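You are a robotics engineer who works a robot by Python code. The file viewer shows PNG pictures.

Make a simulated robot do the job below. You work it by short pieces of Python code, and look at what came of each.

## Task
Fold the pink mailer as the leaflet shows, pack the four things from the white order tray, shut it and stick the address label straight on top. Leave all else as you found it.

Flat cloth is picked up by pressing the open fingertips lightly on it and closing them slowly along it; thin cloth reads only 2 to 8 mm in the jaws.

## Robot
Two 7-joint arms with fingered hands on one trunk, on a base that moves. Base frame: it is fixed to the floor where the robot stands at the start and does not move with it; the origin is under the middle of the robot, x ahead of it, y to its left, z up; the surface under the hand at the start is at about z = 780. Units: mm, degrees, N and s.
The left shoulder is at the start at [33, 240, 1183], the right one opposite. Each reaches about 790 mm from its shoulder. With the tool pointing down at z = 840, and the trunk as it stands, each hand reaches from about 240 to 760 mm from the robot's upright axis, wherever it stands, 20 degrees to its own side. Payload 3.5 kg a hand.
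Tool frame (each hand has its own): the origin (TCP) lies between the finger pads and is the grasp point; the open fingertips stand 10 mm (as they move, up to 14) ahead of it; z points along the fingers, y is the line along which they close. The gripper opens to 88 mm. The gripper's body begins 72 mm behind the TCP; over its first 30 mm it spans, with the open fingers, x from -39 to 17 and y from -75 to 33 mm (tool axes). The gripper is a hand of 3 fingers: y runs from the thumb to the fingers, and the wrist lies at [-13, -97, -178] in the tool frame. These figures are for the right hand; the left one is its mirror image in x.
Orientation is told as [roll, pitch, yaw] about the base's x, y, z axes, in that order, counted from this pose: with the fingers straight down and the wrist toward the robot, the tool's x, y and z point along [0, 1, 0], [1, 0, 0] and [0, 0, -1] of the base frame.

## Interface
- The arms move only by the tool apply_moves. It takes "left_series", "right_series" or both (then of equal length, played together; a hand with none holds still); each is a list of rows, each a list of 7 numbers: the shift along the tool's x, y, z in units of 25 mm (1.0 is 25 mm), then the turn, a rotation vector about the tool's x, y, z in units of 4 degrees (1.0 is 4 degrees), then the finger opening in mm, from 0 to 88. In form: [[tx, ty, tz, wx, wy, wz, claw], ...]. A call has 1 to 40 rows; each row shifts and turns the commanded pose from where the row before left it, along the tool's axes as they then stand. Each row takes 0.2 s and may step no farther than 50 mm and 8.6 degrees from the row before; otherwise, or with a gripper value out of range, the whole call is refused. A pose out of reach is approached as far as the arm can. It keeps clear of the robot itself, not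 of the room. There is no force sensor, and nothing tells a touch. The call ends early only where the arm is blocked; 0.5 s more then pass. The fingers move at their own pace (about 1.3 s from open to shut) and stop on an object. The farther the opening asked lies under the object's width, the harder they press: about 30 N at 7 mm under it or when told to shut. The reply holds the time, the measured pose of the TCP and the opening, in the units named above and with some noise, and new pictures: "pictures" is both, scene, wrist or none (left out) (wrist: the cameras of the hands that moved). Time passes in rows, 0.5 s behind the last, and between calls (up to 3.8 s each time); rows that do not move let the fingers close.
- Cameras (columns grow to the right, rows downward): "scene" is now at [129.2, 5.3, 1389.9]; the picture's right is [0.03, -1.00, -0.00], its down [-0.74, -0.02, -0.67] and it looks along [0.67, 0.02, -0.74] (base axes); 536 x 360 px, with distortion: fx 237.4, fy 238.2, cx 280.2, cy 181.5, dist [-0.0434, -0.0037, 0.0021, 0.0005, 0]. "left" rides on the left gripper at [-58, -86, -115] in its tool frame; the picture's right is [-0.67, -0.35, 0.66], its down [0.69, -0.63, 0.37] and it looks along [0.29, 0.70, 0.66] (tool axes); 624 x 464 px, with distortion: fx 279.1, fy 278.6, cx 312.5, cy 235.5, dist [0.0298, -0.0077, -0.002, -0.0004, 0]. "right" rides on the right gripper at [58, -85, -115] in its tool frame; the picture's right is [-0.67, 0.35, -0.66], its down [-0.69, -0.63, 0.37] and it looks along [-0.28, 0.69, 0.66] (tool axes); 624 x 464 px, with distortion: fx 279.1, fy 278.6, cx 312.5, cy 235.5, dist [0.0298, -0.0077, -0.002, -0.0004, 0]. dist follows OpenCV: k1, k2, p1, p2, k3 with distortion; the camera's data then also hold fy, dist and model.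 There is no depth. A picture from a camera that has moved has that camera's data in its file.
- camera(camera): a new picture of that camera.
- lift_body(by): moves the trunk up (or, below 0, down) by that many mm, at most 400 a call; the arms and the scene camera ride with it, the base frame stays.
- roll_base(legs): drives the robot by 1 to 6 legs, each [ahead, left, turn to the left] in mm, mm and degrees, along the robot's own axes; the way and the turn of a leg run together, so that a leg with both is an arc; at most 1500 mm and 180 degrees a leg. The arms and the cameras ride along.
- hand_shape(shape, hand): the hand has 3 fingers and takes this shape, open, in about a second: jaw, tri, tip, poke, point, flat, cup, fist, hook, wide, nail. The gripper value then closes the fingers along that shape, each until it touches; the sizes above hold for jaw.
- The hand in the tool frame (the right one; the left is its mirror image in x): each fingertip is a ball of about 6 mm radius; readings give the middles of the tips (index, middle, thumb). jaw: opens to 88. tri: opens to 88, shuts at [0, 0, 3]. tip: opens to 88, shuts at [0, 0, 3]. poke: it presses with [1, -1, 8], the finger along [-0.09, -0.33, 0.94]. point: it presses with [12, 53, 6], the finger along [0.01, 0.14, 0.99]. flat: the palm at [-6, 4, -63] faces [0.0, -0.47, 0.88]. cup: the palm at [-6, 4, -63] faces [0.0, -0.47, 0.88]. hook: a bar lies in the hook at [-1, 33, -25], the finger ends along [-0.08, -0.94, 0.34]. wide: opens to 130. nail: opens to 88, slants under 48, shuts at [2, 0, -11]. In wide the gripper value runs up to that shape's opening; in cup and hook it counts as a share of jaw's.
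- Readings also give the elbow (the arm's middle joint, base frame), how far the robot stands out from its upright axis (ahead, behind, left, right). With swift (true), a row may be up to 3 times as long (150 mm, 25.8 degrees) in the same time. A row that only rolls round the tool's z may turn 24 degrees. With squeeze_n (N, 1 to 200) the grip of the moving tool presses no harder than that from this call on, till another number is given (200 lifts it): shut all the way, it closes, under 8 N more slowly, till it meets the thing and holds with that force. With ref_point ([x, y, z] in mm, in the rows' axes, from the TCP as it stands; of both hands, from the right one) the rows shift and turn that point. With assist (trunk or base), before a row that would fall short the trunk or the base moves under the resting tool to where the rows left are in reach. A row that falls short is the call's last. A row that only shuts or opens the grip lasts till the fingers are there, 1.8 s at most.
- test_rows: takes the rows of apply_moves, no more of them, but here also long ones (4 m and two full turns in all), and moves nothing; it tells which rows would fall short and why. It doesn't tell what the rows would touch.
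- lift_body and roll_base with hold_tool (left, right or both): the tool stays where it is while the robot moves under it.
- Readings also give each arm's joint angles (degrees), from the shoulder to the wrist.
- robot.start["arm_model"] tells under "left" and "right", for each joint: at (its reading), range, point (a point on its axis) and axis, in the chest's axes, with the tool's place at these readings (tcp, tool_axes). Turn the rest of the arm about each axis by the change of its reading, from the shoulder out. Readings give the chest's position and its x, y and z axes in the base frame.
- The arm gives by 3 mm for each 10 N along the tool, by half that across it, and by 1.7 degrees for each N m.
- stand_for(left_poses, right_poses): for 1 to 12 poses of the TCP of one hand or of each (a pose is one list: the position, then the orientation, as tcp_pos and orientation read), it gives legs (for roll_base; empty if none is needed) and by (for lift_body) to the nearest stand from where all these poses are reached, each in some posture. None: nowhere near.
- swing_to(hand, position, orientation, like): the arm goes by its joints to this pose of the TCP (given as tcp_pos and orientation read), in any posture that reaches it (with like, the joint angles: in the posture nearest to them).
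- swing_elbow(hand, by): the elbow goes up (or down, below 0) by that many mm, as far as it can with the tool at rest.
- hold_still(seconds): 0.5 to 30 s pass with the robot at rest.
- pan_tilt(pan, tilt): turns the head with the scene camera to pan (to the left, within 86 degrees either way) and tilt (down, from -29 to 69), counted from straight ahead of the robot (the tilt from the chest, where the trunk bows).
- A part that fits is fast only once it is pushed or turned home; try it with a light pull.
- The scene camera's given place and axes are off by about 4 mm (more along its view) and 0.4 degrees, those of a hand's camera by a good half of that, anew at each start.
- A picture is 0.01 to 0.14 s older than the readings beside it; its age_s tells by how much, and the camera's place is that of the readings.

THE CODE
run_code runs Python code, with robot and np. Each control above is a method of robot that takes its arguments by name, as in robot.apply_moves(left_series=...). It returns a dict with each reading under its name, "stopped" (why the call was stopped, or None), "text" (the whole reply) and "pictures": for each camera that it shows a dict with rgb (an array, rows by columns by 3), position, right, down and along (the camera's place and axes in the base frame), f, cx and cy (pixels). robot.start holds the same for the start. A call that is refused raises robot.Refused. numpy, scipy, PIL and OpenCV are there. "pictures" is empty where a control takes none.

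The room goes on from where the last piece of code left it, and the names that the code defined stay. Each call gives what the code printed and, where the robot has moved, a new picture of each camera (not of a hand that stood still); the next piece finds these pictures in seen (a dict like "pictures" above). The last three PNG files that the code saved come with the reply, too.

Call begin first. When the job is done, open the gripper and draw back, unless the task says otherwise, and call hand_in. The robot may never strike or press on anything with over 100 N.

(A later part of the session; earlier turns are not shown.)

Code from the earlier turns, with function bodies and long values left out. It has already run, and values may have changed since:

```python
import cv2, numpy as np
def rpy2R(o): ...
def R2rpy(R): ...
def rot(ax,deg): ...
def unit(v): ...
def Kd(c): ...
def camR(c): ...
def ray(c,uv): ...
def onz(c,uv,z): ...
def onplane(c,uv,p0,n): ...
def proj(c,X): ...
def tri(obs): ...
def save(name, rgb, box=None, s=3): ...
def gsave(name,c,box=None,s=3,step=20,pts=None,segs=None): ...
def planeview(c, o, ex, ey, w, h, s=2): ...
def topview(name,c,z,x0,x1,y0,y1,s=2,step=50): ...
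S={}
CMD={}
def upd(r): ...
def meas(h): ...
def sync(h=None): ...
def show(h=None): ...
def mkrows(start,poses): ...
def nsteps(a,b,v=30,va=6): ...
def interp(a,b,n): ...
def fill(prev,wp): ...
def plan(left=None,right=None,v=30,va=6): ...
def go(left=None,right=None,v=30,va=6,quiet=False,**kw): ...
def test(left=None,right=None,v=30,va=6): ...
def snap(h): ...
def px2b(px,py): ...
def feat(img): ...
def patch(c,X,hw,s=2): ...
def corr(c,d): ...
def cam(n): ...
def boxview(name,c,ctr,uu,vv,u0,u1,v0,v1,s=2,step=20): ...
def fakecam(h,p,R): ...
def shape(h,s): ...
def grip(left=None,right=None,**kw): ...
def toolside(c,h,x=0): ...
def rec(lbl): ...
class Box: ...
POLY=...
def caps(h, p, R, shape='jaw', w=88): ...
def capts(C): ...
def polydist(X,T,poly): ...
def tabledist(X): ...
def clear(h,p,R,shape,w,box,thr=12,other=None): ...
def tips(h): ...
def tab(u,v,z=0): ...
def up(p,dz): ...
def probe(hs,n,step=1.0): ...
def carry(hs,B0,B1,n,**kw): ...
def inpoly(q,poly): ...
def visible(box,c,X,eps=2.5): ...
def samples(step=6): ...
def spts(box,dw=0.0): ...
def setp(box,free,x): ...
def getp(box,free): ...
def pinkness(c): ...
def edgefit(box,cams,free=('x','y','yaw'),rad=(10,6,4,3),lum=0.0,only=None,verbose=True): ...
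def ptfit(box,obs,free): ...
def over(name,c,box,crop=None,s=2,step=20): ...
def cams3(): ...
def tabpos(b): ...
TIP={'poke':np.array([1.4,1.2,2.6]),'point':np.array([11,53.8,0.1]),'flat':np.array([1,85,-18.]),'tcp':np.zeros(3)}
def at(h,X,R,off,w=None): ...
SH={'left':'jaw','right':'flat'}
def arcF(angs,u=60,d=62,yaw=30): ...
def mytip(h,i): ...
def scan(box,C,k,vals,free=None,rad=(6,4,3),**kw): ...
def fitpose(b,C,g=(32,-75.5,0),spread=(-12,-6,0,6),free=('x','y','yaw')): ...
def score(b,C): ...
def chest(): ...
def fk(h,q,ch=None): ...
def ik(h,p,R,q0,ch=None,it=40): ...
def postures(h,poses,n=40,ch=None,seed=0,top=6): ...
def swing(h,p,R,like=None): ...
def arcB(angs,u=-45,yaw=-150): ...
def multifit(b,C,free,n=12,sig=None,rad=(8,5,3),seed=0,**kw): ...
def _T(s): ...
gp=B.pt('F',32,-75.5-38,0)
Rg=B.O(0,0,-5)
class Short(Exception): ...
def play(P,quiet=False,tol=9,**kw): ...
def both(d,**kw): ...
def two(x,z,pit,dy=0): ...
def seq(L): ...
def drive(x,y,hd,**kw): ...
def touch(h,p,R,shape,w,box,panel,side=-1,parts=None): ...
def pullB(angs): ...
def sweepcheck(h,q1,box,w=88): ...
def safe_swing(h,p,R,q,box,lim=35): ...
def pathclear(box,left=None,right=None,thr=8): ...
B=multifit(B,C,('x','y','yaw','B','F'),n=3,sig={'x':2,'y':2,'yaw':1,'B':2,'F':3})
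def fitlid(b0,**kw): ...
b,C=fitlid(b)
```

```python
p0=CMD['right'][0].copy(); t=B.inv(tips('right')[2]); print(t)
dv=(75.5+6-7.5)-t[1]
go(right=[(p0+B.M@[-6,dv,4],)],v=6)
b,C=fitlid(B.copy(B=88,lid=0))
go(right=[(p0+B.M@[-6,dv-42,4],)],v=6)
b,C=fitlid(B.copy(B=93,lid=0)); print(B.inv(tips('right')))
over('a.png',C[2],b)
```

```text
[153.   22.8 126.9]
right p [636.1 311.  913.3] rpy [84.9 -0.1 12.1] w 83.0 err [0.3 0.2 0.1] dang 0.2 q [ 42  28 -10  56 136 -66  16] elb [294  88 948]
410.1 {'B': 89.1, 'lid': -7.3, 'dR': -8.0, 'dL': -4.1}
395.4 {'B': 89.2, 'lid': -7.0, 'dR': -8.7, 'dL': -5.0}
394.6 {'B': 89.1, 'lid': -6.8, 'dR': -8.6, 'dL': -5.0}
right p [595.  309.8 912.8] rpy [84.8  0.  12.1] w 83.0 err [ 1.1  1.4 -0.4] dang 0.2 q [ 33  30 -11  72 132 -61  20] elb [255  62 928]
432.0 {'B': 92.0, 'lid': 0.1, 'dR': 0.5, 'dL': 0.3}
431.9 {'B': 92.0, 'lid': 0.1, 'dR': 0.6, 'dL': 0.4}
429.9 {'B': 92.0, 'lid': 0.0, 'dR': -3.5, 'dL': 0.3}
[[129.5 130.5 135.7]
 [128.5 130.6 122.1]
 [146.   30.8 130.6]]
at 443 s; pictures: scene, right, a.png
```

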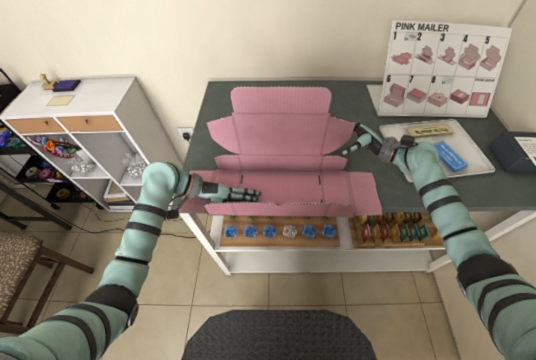

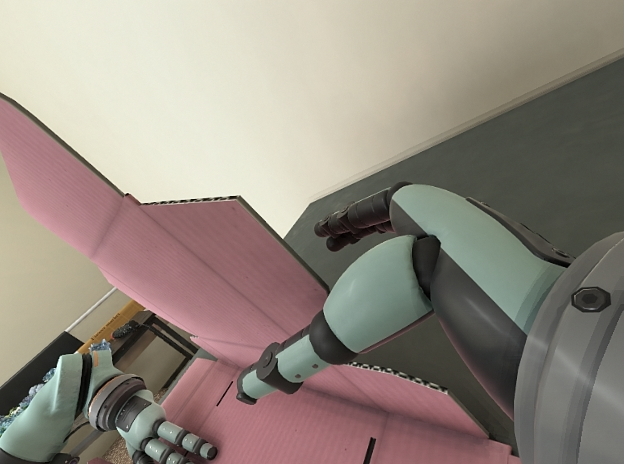

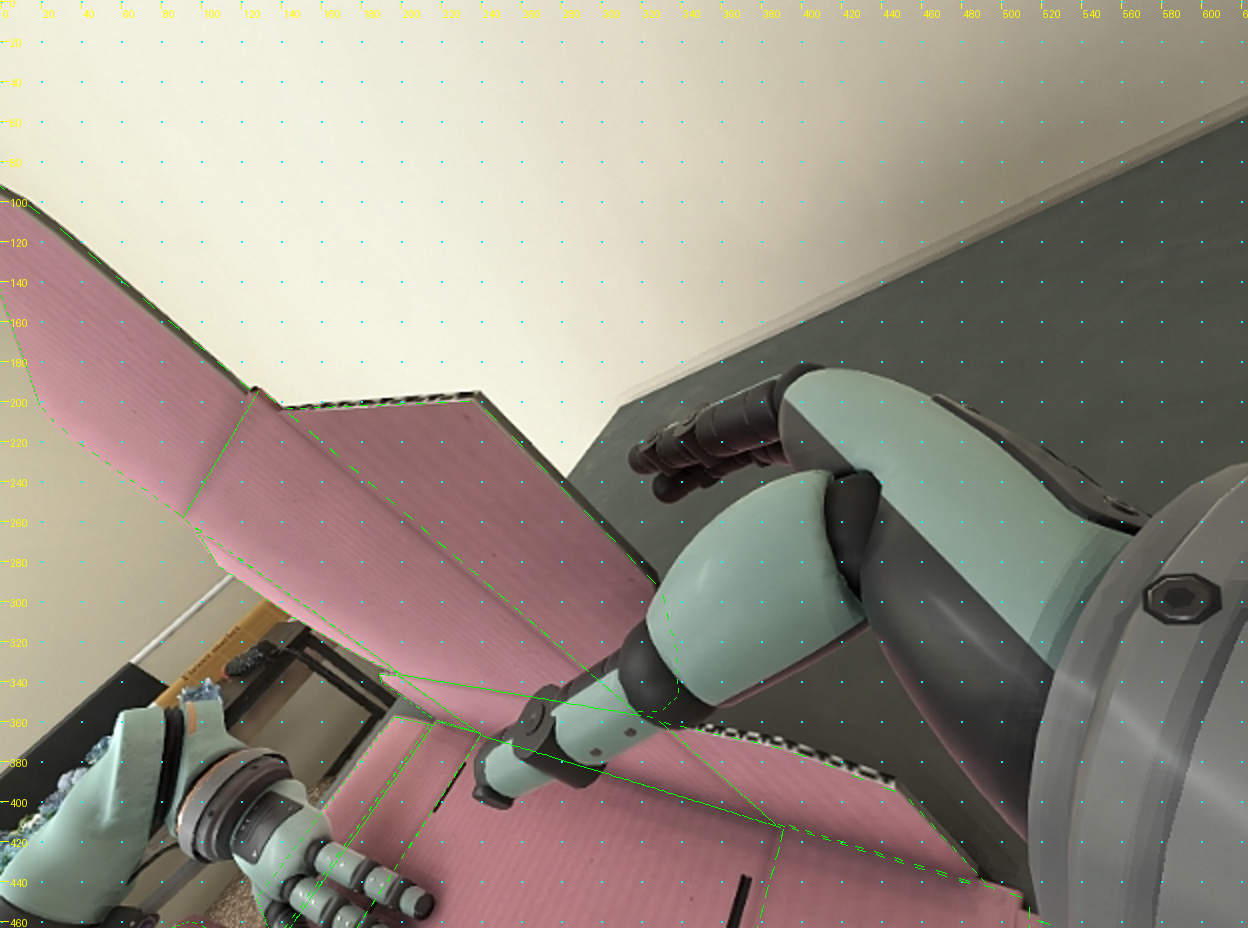

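```python
B.a.update(B=92,lid=0,dR=0,dL=0,F=90)
go(right=[(CMD['right'][0]+B.M@[130,-20,10],)],v=20,quiet=True)
go(right=[(B.P(260,20,130),B.O(35,0,0))],v=20)
shape('right','poke'); CMD['right'][2]=0; SH['right']='poke'; grip(right=0); print(S['right_fingertips'])
def earpose(name,a,h=42,rad=59):
    g=1 if name[2]=='R' else -1; hd='right' if g>0 else 'left'; k=1 if name[1]=='B' else -1
    b=B.copy(**{name:a})
    R=B.O(35*g,0,g*np.interp(a,[0,60,140],[0,15,35])) if k>0 else B.O(30*g,np.interp(a,[0,90],[-28,-10]),g*10)
    X=b.pt(name,g*(118+rad),k*(75.5+h),-7)
    p=touch(hd,at(hd,X,R,'poke')[0],R,'poke',0,b,name)
    return (p,R,0)
for nm in('eBR','eFR'):
    for a in(-12,0,30,60,90,115,138):
        p,R,_=earpose(nm,a); b=B.copy(**{nm:max(a,0)}); 
        if nm=='eFR': b.a['eBR']=90
        print(nm,a,B.inv(p),clear('right',p,R,'poke',0,b,other=('left',*CMD['left'][:2],'flat',88)))
w=earpose('eBR',-14); test(right=[(w[0]+B.M@[60,0,10],w[1]),w]+[earpose('eBR',a) for a in(30,60,90,138)])
```

```text
right p [542.5 185.8 914.9] rpy [34.9 -0.2  3. ] w 83.0 err [ 2.1 -0.3  3.2] dang 0.3 q [ 24  62 -15 108  87 -60  56] elb [ 197  -63 1019]
[[2.1, 1.4, 2.9], [-8.1, -2.6, -39.2], [4.5, -2.0, -34.3]]
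eBR -12 [172.1 114.3  44.7] {'eBR': ('thumb', 9.5)}
eBR 0 [179.6  98.7  44.2] {'eBR': ('thumb', 0.1)}
eBR 30 [175.3  49.6  42.5] {'eBR': ('index', 0.1)}
eBR 60 [156.1  25.8  41.6] {'eBR': ('index', 0.1)}
eBR 90 [127.4  15.   41.2] {'eBR': ('index', 0.1), 'dR': ('palm', 11.6)}
eBR 115 [109.1  14.7  41.2] {'eBR': ('index', 0.1), 'dR': ('palm', 3.8)}
eBR 138 [95.2 14.8 41.2] {'B': ('palm', 7.1), 'lid': ('palm', 4.6), 'eBR': ('mid', 0.1), 'dR': ('palm', 0.9)}
eFR -12 [ 176.  -100.8   42.8] {'eFR': ('mid', 8.0)}
eFR 0 [179.8 -87.2  42.8] {'eFR': ('index', 0.1)}
eFR 30 [175.9 -54.3  43. ] {'eFR': ('index', 0.1)}
eFR 60 [155.9 -28.8  43.2] {'eFR': ('index', 0.1)}
eFR 90 [127.2 -17.5  43.3] {'eBR': ('index', 9.6), 'eFR': ('index', 0.1)}
eFR 115 [102.  -20.1  43.3] {'F': ('thumb', 3.7), 'eBR': ('mid', 0.4), 'eFR': ('thumb', 0.1)}
eFR 138 [ 94.3 -17.7  43.3] {'F': ('thumb', 3.7), 'eBR': ('mid', 2.0), 'eFR': ('thumb', 0.2)}
every row is in reach
right fingertips at the last pose, as now bent (base frame): [[527.0, 354.0, 822.0], [543.0, 326.0, 851.0], [536.0, 337.0, 854.0]]
at 450 s; pictures: scene, right
```

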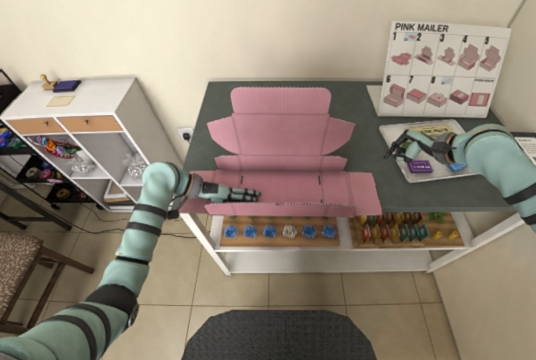

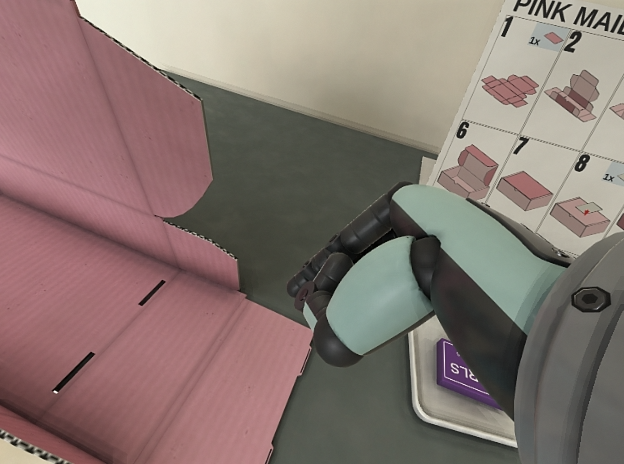

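```python
def margin(hd,p,R,shape,w,box,target,tipr=9,tipoff=None,skip=()):
    X,r,N=capts(caps(hd,np.array(p),R,shape,w)); T=box.T(); m=99; who=None
    tipX=p+R@(np.array(tipoff)*([1,1,1] if hd=='right' else [-1,1,1])); far=np.linalg.norm(X-tipX,axis=1)
    for n,poly in POLY.items():
        if n in skip: continue
        d=polydist(X,T[n],poly)-r-0.9
        if n==target: d=d+np.clip(30-far,0,30)*0.45
        i=d.argmin()
        if d[i]<m: m,who=d[i],(n,N[i])
    d=tabledist(X)-r
    if d.min()<m: m,who=d.min(),('table',N[d.argmin()])
    return m,who
import itertools
def earsearch(name,box,angs,h=50,rad=57):
    g=1 if name[2]=='R' else -1; hd='right' if g>0 else 'left'; k=1 if name[1]=='B' else -1
    grid=list(itertools.product((10,20,30,40),(-30,-20,-10,0,10),(-15,0,15,30,45,60))); G=np.array(grid,float); cost=[]
    for a in angs:
        b=box.copy(**{name:a}); X=b.pt(name,g*(118+rad),k*(75.5+h),-7.2); c=[]
        for ro,pi,ya in grid:
            R=box.O(ro*g,pi,ya*g); m,_=margin(hd,at(hd,X,R,'poke')[0],R,'poke',0,b,name,tipoff=TIP['poke'],skip=('tuck','IL','TL','SL','eFL','eBL','dL') if g>0 else ('tuck','IR','TR','SR','eFR','eBR','dR'))
            c.append(-min(m,9)+0.02*np.linalg.norm([ro-25,pi+5,ya-15]))
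        cost.append(np.array(c))
    D=np.linalg.norm(G[:,None]-G,axis=-1); D=0.004*D**2*0.5; acc=cost[0]; bp=[]
    for c in cost[1:]:
        t=acc[:,None]+D; bp.append(t.argmin(0)); acc=t.min(0)+c
    i=acc.argmin(); idx=[i]
    for b_ in bp[::-1]: i=b_[i]; idx.append(i)
    idx=idx[::-1]; print(name,[(a,grid[i],round(-cost[j][i],1)) for j,(a,i) in enumerate(zip(angs,idx))])
    return np.array(angs,float),G[idx]
angs=(0,30,60,90,115,138)
KB1=earsearch('eBR',B,angs); KF2=earsearch('eFR',B.copy(eBR=92),angs)
KF1=earsearch('eFR',B,angs); KB2=earsearch('eBR',B.copy(eFR=92),angs)
```

```text
eBR [(0, (40, 10, 45), np.float64(8.1)), (30, (40, 0, 30), np.float64(8.6)), (60, (40, 0, 15), np.float64(8.7)), (90, (40, -10, 15), np.float64(8.7)), (115, (40, -20, 0), np.float64(8.5)), (138, (40, -20, -15), np.float64(6.7))]
eFR [(0, (30, -30, -15), np.float64(6.9)), (30, (30, -30, 0), np.float64(8.4)), (60, (30, -20, 0), np.float64(8.6)), (90, (30, -20, 15), np.float64(8.7)), (115, (30, -20, 30), np.float64(8.3)), (138, (40, -20, 45), np.float64(8.1))]
eFR [(0, (30, -30, -15), np.float64(6.9)), (30, (30, -30, 0), np.float64(8.4)), (60, (30, -20, 0), np.float64(8.6)), (90, (30, -10, 15), np.float64(8.9)), (115, (40, -10, 30), np.float64(8.6)), (138, (40, -10, 45), np.float64(8.3))]
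eBR [(0, (40, 10, 45), np.float64(8.1)), (30, (40, 10, 30), np.float64(8.5)), (60, (40, 10, 15), np.float64(8.6)), (90, (40, 10, 0), np.float64(8.5)), (115, (40, 10, -15), np.float64(7.4)), (138, (40, -10, -15), np.float64(3.8))]
at 450 s; pictures: none, as the robot has not moved
```

```python
def earpose(name,a,K,h=50,rad=57):
    g=1 if name[2]=='R' else -1; hd='right' if g>0 else 'left'; k=1 if name[1]=='B' else -1
    o=[np.interp(a,K[0],K[1][:,i]) for i in range(3)]; R=B.O(o[0]*g,o[1],o[2]*g)
    X=B.copy(**{name:a}).pt(name,g*(118+rad),k*(75.5+h),-7.2)
    return at(hd,X,R,'poke',0)
w=earpose('eBR',-16,KB1); RR=[(B.P(255,110,70),w[1]),w]
pathclear(B,right=RR); test(right=RR+[earpose('eBR',a,KB1) for a in(0,30,60,90,115,136)])
go(right=RR,v=20); sync('right')
go(right=[earpose('eBR',a,KB1) for a in(-5,5,15,30,45,60,75,90,102,114,125,136)],v=12,va=5)
C=cams3(); b=multifit(B.copy(eBR=134),C,('x','y','yaw','eBR','B'),n=4,sig={'x':1,'y':1,'yaw':.5,'B':1,'eBR':4}); print(B.inv(tips('right')[0]))
over('a.png',C[2],b); over('b.png',C[0],b,(170,80,400,240),5)
```

```text
clear: {}
right hand would fall short: row 8 (row 8: the arm is stretched; short by 12.0 mm and 5.0 degrees; another posture of the arm reaches the last pose; with assist the robot looks for a place from which the rows are in reach)
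right fingertips at the last pose, as now bent (base frame): [[541.0, 366.0, 830.0], [522.0, 334.0, 853.0], [524.0, 347.0, 858.0]]
PROBLEM: None |  | ['right hand out of reach, approached as far as the arm can', "right joints allow a turn about the tool's z of"]
right p [623.9 195.4 859.1] rpy [38.9  9.1 43.6] w 0.1 err [ 10.9 -81.5  25.4] dang 4.6 q [  72   33  -27   11  127 -105   -9] elb [ 380  119 1083]
Traceback (most recent call last):
  File "code92", line 9, in <module>
    go(right=RR,v=20); sync('right')
    ~~^^^^^^^^^^^^^^^
  File "code59", line 16, in play
    raise Short(str(r['stopped'])+' '+head)
Short: None
at 452 s; pictures: scene, right
```

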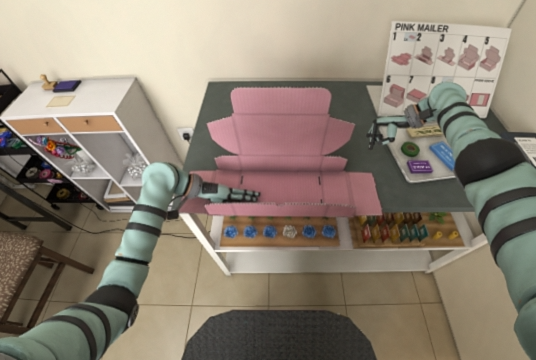

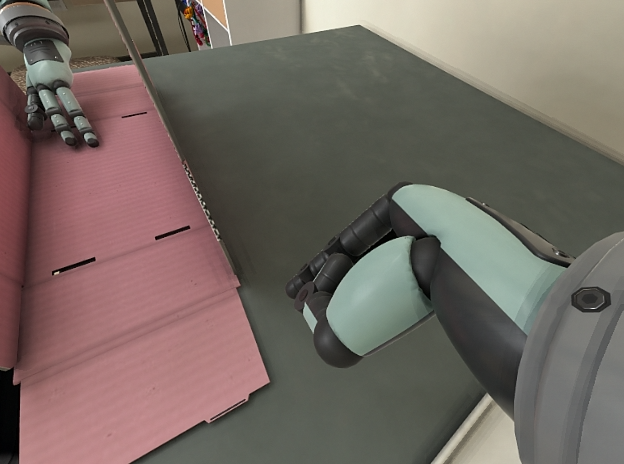

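```python
def pretest(P):
    n=len(next(iter(P.values()))); idx=list(range(n)) if n<=40 else sorted(set(np.round(np.linspace(0,n-1,40)).astype(int)))
    r=robot.test_rows(**{h+'_series':mkrows(CMD[h],[P[h][i] for i in idx]) for h in P})
    if 'fall short' in r['text']: print('of',n,'rows:',r['text'].split('fingertips')[0]); raise Short('pretest')
def go(left=None,right=None,v=30,va=6,quiet=False,check=True,**kw):
    P=plan(left,right,v,va)
    if check: pretest(P)
    return play(P,quiet=quiet,**kw)
KB1=(np.array(angs,float),np.array([(40,5,35),(40,0,28),(40,0,15),(40,-10,15),(40,-20,0),(40,-20,-15)],float))
w=earpose('eBR',-18,KB1)
go(right=[(w[0]+B.M@[25,0,15],w[1])],v=20,tol=25); sync('right')
pathclear(B,right=[w]); go(right=[w]); sync('right')
go(right=[earpose('eBR',a,KB1) for a in(-5,5,15,30,45,60,75,90,102,114,125,136)],v=12,va=5)
C=cams3(); b=multifit(B.copy(eBR=134),C,('x','y','yaw','eBR','B'),n=4,sig={'x':1,'y':1,'yaw':.5,'B':1,'eBR':4}); print(B.inv(tips('right')[0]))
over('a.png',C[2],b); over('b.png',C[0],b,(170,80,400,240),5)
```

```text
right p [613.6 252.8 850. ] rpy [39.8  5.2 38.1] w 0.1 err [-2.1  0.2  1.3] dang 0.3 q [ 55  36 -24  49 121 -90   8] elb [ 338   73 1012]
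clear: {}
right p [612.8 278.9 831.8] rpy [40.   5.1 38.2] w 0.1 err [-1.5  1.4 -1.9] dang 0.1 q [ 55  33 -25  47 118 -87   6] elb [ 338   89 1003]
right p [539.  355.5 833.7] rpy [ 40.5 -20.1 -10.2] w 0.1 err [ 1.5 -6.4  3. ] dang 0.7 q [ 10   7 -13 109  22 -47  51] elb [124 155 855]
166.3 {'x': 505.7, 'y': 444.1, 'yaw': 3.1, 'eBR': -48.4, 'B': 92.8}
165.1 {'x': 505.5, 'y': 444.0, 'yaw': 3.1, 'eBR': 111.8, 'B': 92.7}
156.9 {'x': 503.1, 'y': 446.5, 'yaw': 1.2, 'eBR': 147.1, 'B': 90.2}
[89.4 32.1 51.1]
at 459 s; pictures: scene, right, a.png, b.png
```

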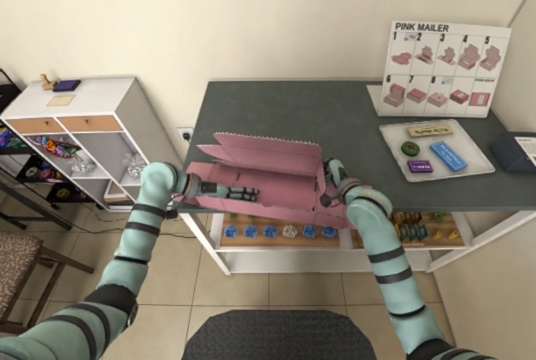

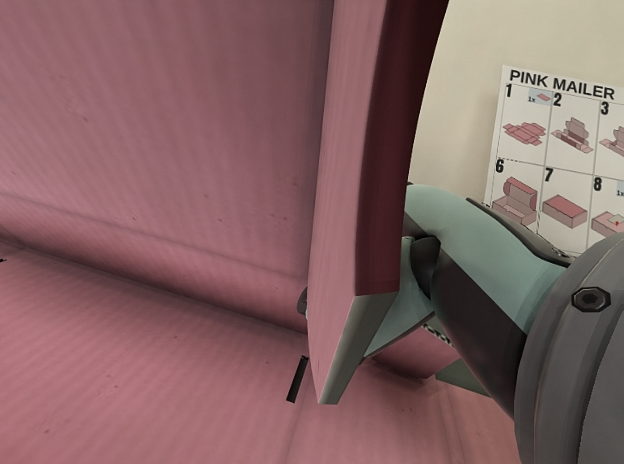

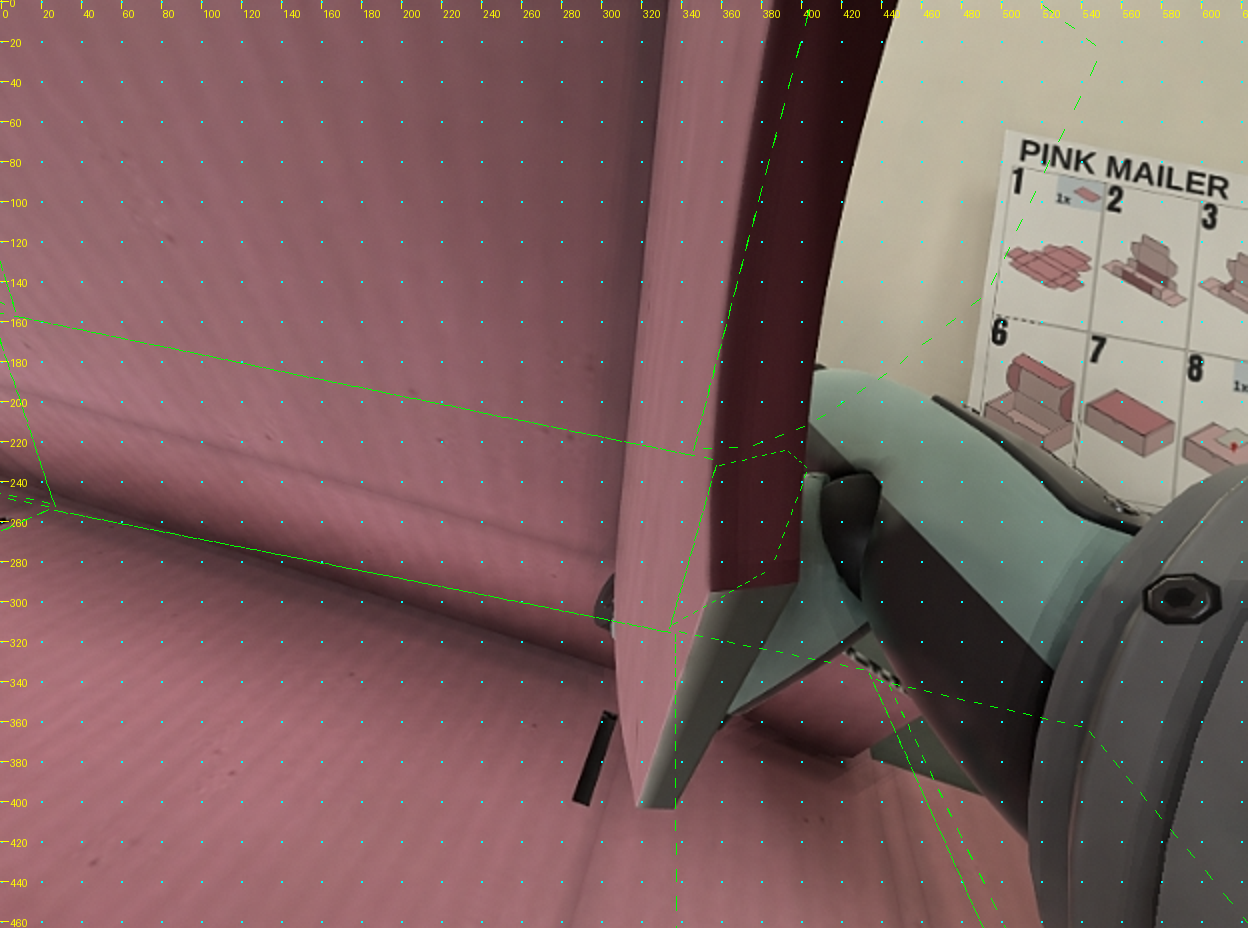

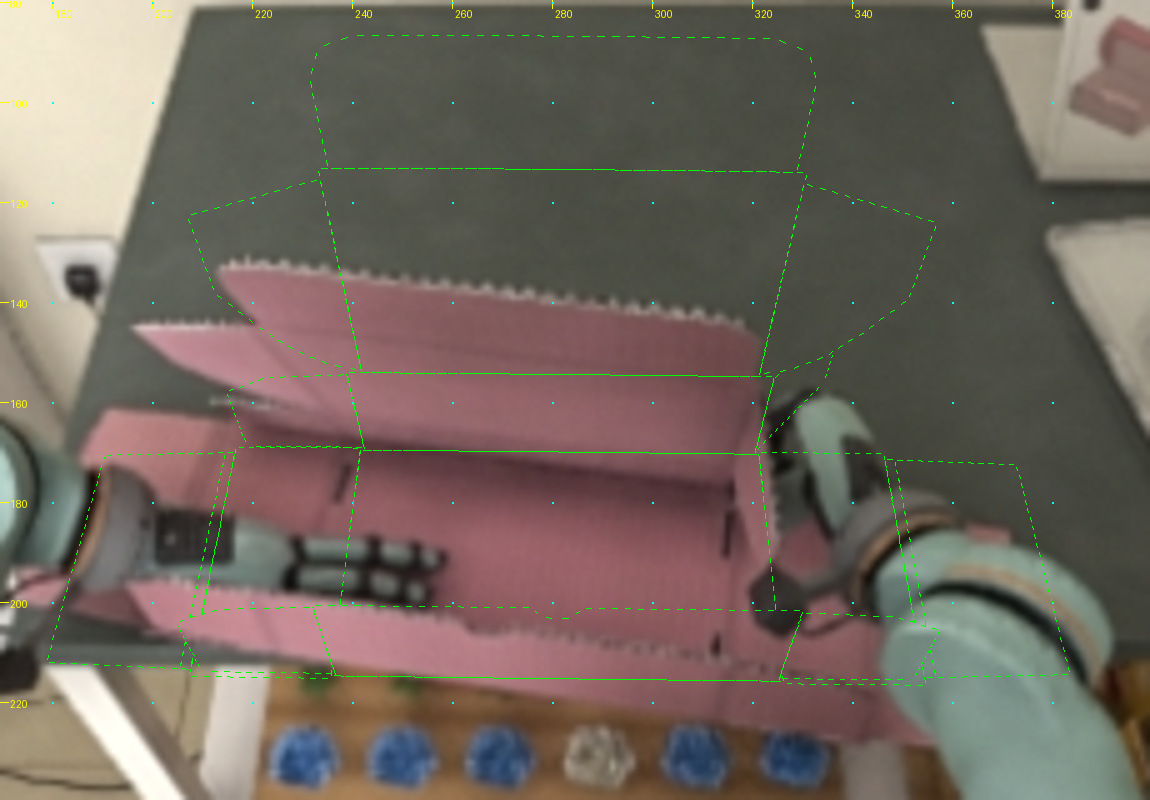

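```python
gsave('a.png',C[0],(170,110,400,240),6,step=10); gsave('b.png',C[1],None,2)
obs=[(C[0],('base',-114.3,40),(238,176)),(C[0],('base',114.3,40),(315,186)),(C[0],('F',0,-139),(265,206)),(C[2],('base',114.3,25),(289.5,401)),(C[2],('base',114.3,55),(304,356)),(C[0],('dL',-176,268),(196,145)),(C[0],('tuck',-84,367),(222,131.5)),(C[0],('tuck',84,367),(311,143))]
b=ptfit(B.copy(B=110,lid=5),obs,('x','y','yaw','B','lid','F'))
print(b.inv(tips('right')),b.inv(tips('left')),tabpos(b)); show()
```

```text
ptfit {'x': 499.8, 'y': 466.0, 'yaw': -6.4, 'B': 125.2, 'lid': -13.9, 'F': 85.9} [ 0.2 -0.6 -0.1  0.8  1.3  0.3 -0.3 -0.9  0.4  1.  -0.2  0.3 -1.2 -0.3  0.3 -0.1]
[[103.4  54.9  51.1]
 [137.1  38.1  74.2]
 [123.2  37.2  78.3]] [[-48.4 -33.7   8.1]
 [-47.   -7.8   3.3]
 [-76.6 -67.7  17.9]] (array([281.,  49.]), -10.3)
left p [468.8 590.9 748.1] rpy [  0.1 -15.1 -79.6] w 80.7 err [-0.9  1.8  3.3] dang 2.2 q [  25   16   -2   82   98 -102  -44] elb [170 740 880]
right p [539.  355.5 833.7] rpy [ 40.5 -20.1 -10.2] w 0.1 err [ 1.5 -6.4  3. ] dang 0.7 q [ 10   7 -13 109  22 -47  51] elb [124 155 855]
at 459 s; pictures: a.png, b.png
```

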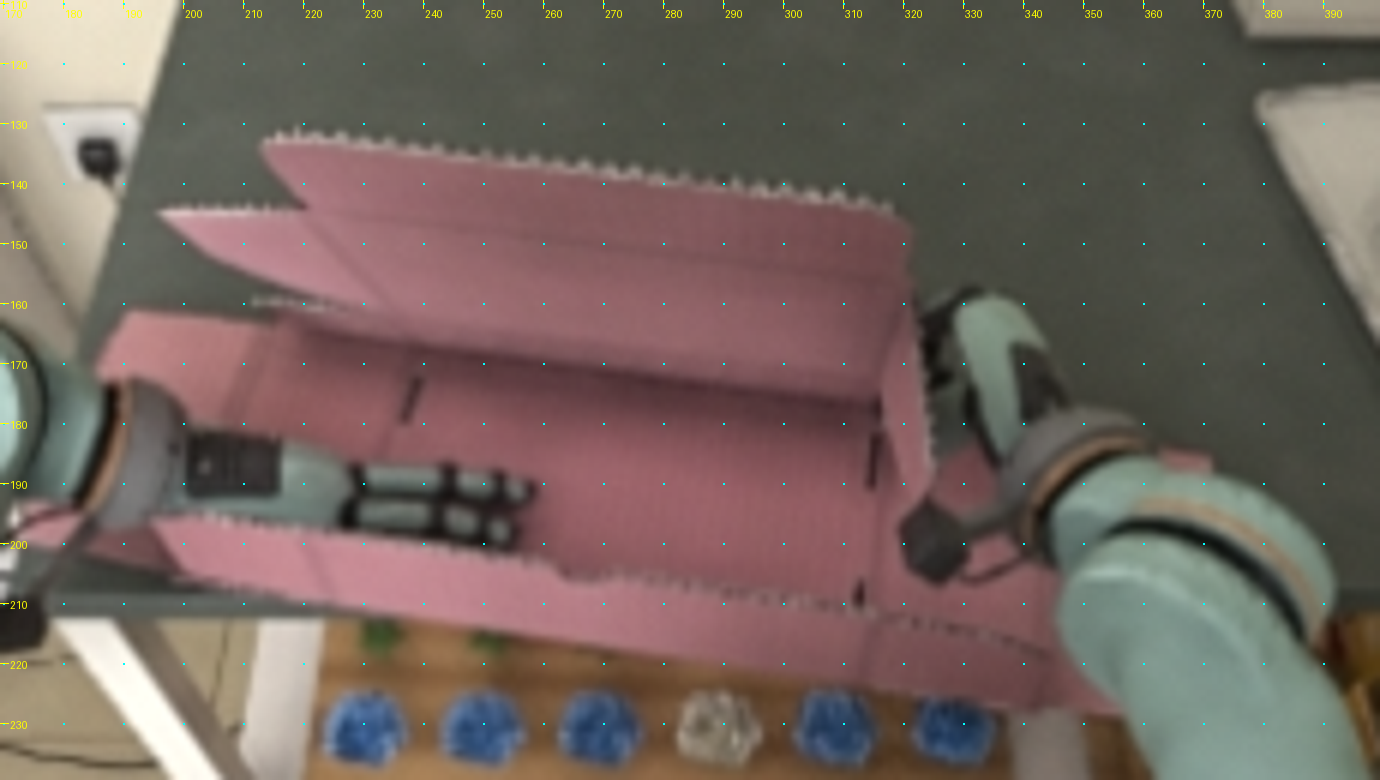

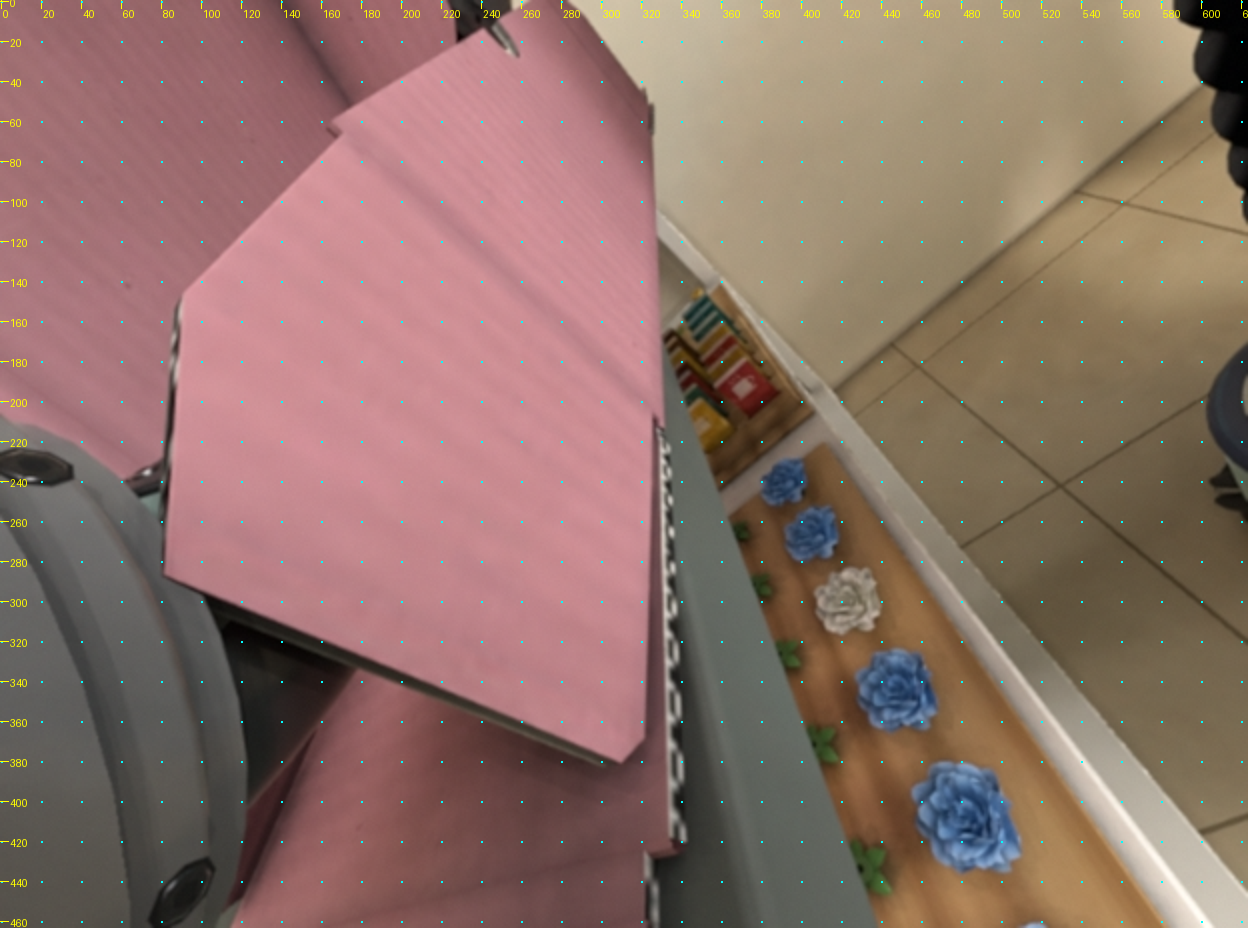

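```python
sync('right'); p0=CMD['right'][0].copy()
go(right=[(p0+b.M@[25,12,2],),(p0+b.M@[80,35,10],),(p0+b.M@[170,35,30],)],v=8)
go(right=[(b.P(330,-40,150),b.O(30,0,20))],v=20)
C=cams3(); bb=multifit(b.copy(B=105,lid=0,dR=45),C,('x','y','yaw','B','lid','dR','F','eBR'),n=10,sig={'x':2,'y':2,'yaw':1,'B':4,'lid':3,'dR':12,'F':2,'eBR':3},rad=(12,8,5,3))
over('a.png',C[2],bb); over('b.png',C[0],bb,(170,80,400,240),5)
```

```text
right p [553.3 188.  862.3] rpy [ 40.3 -20.  -10.6] w 0.1 err [-1.6  5.3 -1.4] dang 0.5 q [  8  40  -6 109  50 -38  50] elb [132  -3 918]
right p [420.2 149.3 929.8] rpy [29.8 -0.2 13.2] w 0.1 err [-3.2  6.8 -1.9] dang 0.5 q [ -6  79   4 126 100 -50  41] elb [ 100 -116 1096]
461.0 {'x': 493.6, 'y': 460.7, 'yaw': -5.6, 'B': 98.0, 'lid': 2.2, 'dR': 44.1, 'F': 89.8, 'eBR': 0.6}
460.1 {'x': 493.6, 'y': 460.6, 'yaw': -5.6, 'B': 98.1, 'lid': 2.0, 'dR': 44.2, 'F': 89.8, 'eBR': 0.6}
459.1 {'x': 493.5, 'y': 460.3, 'yaw': -5.6, 'B': 98.2, 'lid': 1.9, 'dR': 44.2, 'F': 89.8, 'eBR': 0.5}
at 467 s; pictures: scene, right, left, a.png, b.png
```

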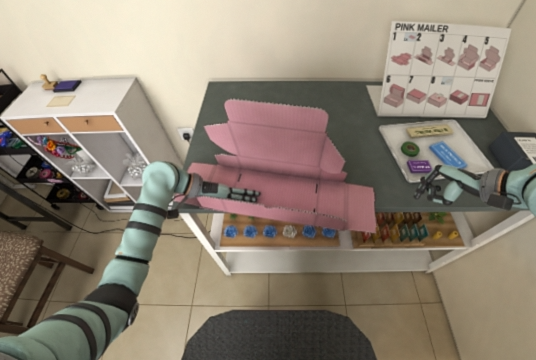

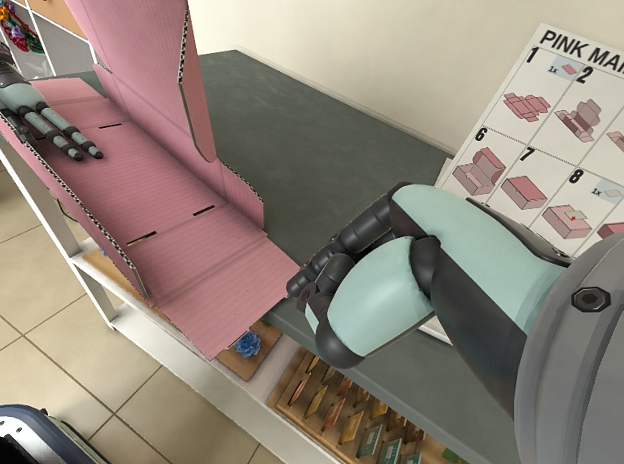

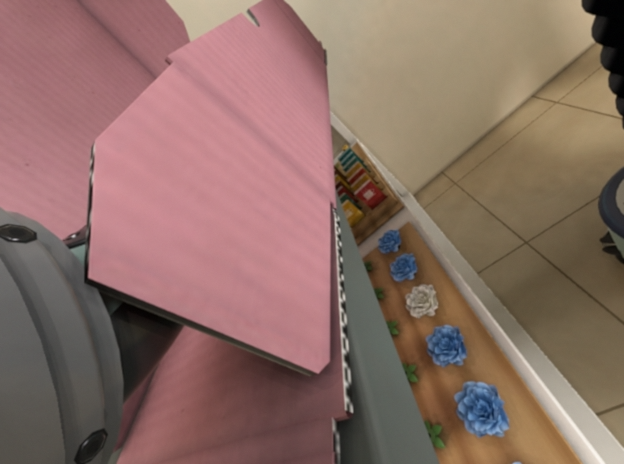

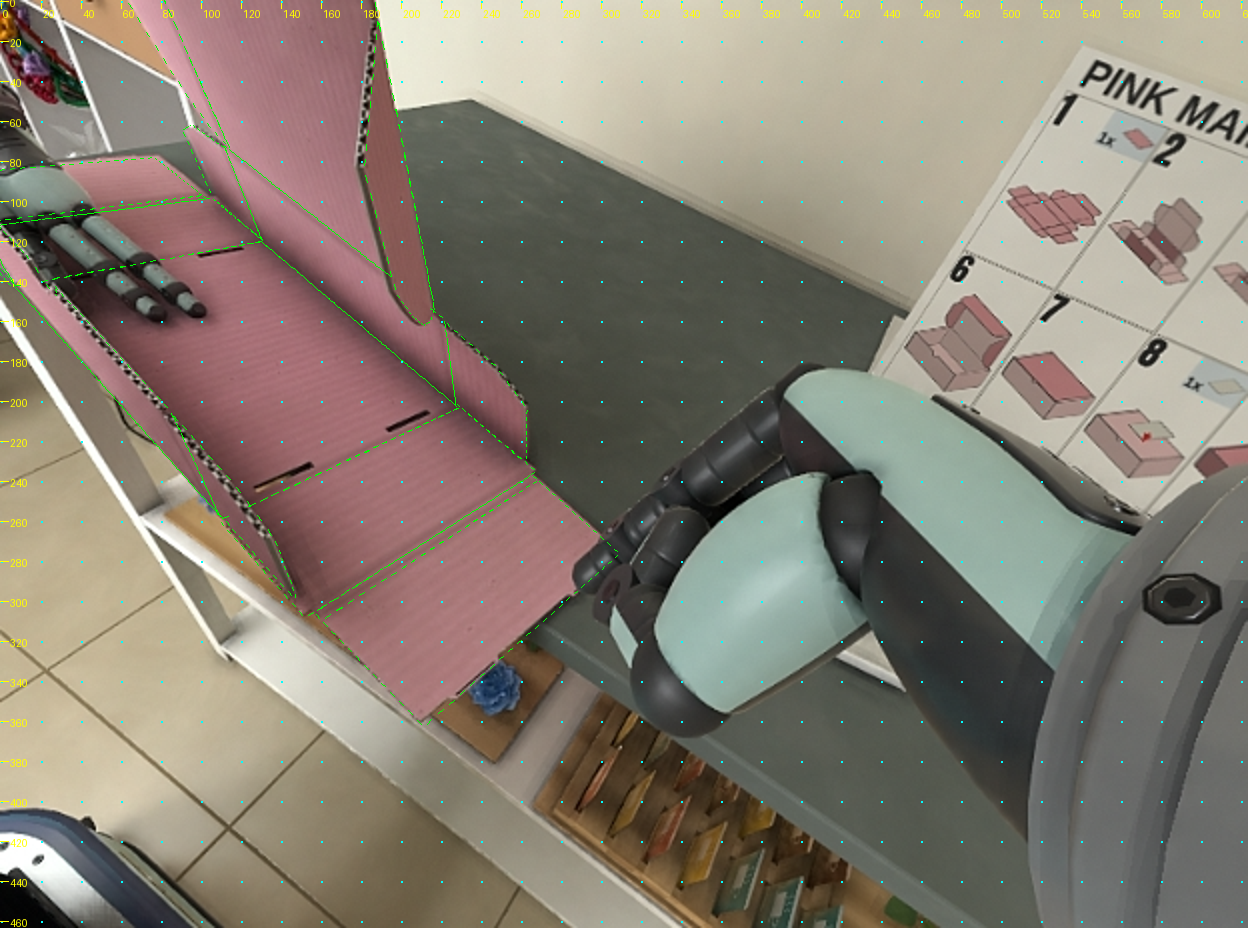

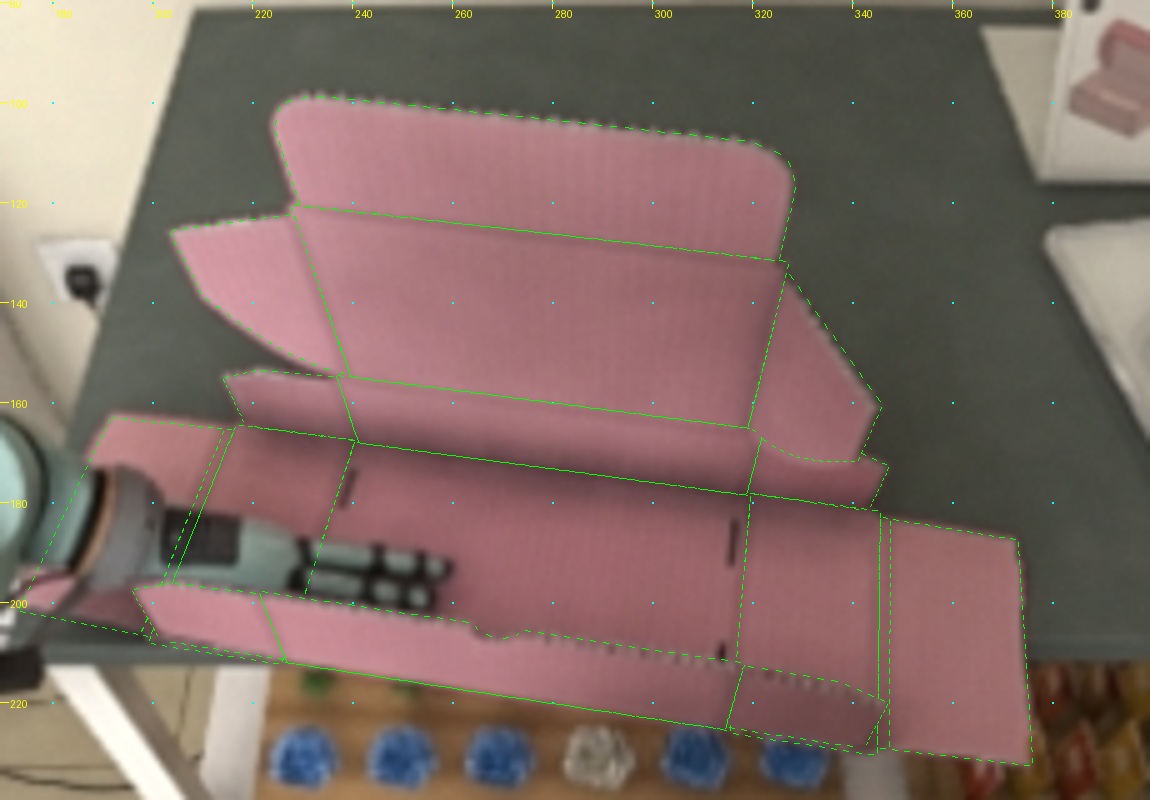

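```python
B=bb.copy(); sync()
p0=CMD['left'][0].copy()
LL=[(p0+B.M@[0,4,14],),(p0+B.M@[-50,6,50],),(p0+B.M@[-130,-20,140],)]
pathclear(B,left=LL); go(left=LL,v=10,tol=12)
go(right=[(B.P(220,-110,170),B.O(0,0,20))],quiet=True)
shape('right','jaw'); CMD['right'][2]=88; SH['right']='jaw'; sync()
C=cams3(); B=multifit(B,C,('x','y','yaw','B','F'),n=3,sig={'x':2,'y':2,'yaw':1,'B':2,'F':2}); print(tabpos(B))
gp=B.pt('F',32,-75.5-38,0); Rg=B.O(0,0,0); RR=[(up(gp,80),Rg,45),(gp,Rg,45)]
pathclear(B,right=RR); go(right=RR,v=18)
```

```text
clear: {('left', 'base'): (('mid', 4.7), '1/19'), ('left', 'F'): (('thumb', 2.9), '1/19'), ('left', 'eFL'): (('thumb', 1.6), '1/19'), ('left', 'table'): (('mid', 6.7), '1/19')}
left p [460.9 716.6 886. ] rpy [  0.1 -13.  -79.9] w 0.1 err [-0.8 -2.6 -2. ] dang 1.6 q [  29   40    3   91  128 -116  -26] elb [175 850 949]
of 5 rows: right hand would fall short: row 3, 4, 5 (row 3: joint 4 at its end (1 is at the shoulder); short by 8.0 mm and 2.0 degrees; the last pose is in reach with the trunk moved by 50.0 mm; with assist the robot looks for a place from which the rows are in reach)
right 
Traceback (most recent call last):
  File "code96", line 6, in <module>
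    go(right=[(B.P(220,-110,170),B.O(0,0,20))],quiet=True)
    ~~^^^^^^^^^^^^^^^^^^^^^^^^^^^^^^^^^^^^^^^^^^^^^^^^^^^^
  File "code93", line 8, in go
    if check: pretest(P)
              ~~~~~~~^^^
  File "code93", line 5, in pretest
    if 'fall short' in r['text']: print('of',n,'rows:',r['text'].split('fingertips')[0]); raise Short('pretest')
                                                                                          ^^^^^^^^^^^^^^^^^^^^^^
Short: pretest
at 472 s; pictures: scene, left
```

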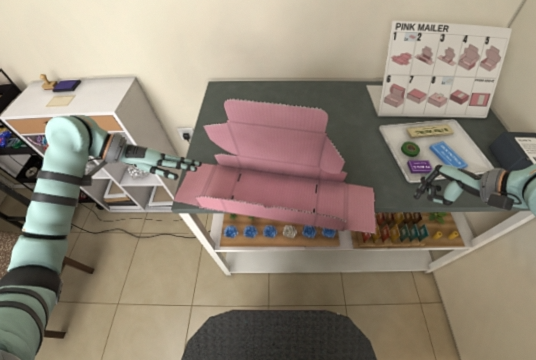

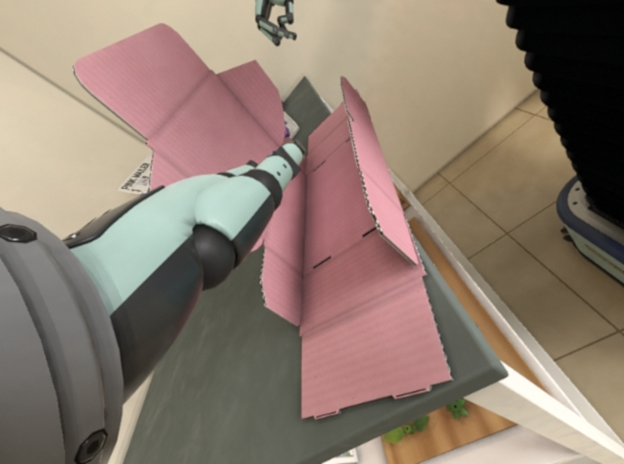

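```python
sync()
show()
C=cams3()
for n,c in zip(['s','l','r'],C):
    save(n+'.png',c) if False else None
print(B.__dict__)
```

```text
left p [460.9 716.6 886. ] rpy [  0.1 -13.  -79.9] w 0.1 err [0. 0. 0.] dang 0.0 q [  29   40    3   91  128 -116  -26] elb [175 850 949]
right p [421.8 148.5 929.9] rpy [29.8 -0.1 13.2] w 0.1 err [0. 0. 0.] dang 0.0 q [ -6  79   4 126 100 -50  41] elb [ 100 -116 1096]
{'x': 493.56322005564516, 'y': 460.7187944007122, 'yaw': -5.617542479281098, 'z': 781.7, 'a': {'F': 89.84745484528361, 'B': 97.98300827748658, 'eFL': 0, 'eFR': 0, 'eBL': 0, 'eBR': 0.6459052272459105, 'SL': 0, 'SR': 0, 'TL': 0, 'TR': 0, 'IL': 0, 'IR': 0, 'lid': 2.17439030184408, 'dL': 0, 'dR': 44.091809149514766, 'tuck': 0, 'tilt': 0, 'roll': 0}}
at 472 s; pictures: none, as the robot has not moved
```

```python
over('s.png',C[0],B,s=2)
over('l.png',C[1],B,s=2)
over('r.png',C[2],B,s=2)
print(S.keys())
print(S['text'])
```

```text
dict_keys(['stopped', 'time', 'left_tcp_pos', 'left_orientation', 'left_width', 'left_shape', 'left_fingertips', 'left_joint angles', 'left_elbow', 'right_tcp_pos', 'right_orientation', 'right_width', 'right_shape', 'right_fingertips', 'right_joint angles', 'right_elbow', 'trunk travel left (down, up)', 'robot x, y, heading', 'stands out', 'chest position', 'chest axes', 'head pan, tilt', 'arm_model', "right joints allow a turn about the tool's z of", 'stopped in row 6 (right hand)', 'right hand out of reach, approached as far as the arm can', "left joints allow a turn about the tool's z of", 'left hand out of reach, approached as far as the arm can', 'the left hand was carried 13.0 mm aside', 'the right hand was carried 17.0 mm aside'])
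Traceback (most recent call last):
  File "code98", line 5, in <module>
    print(S['text'])
          ~^^^^^^^^
KeyError: 'text'
at 472 s; pictures: s.png, l.png, r.png
```

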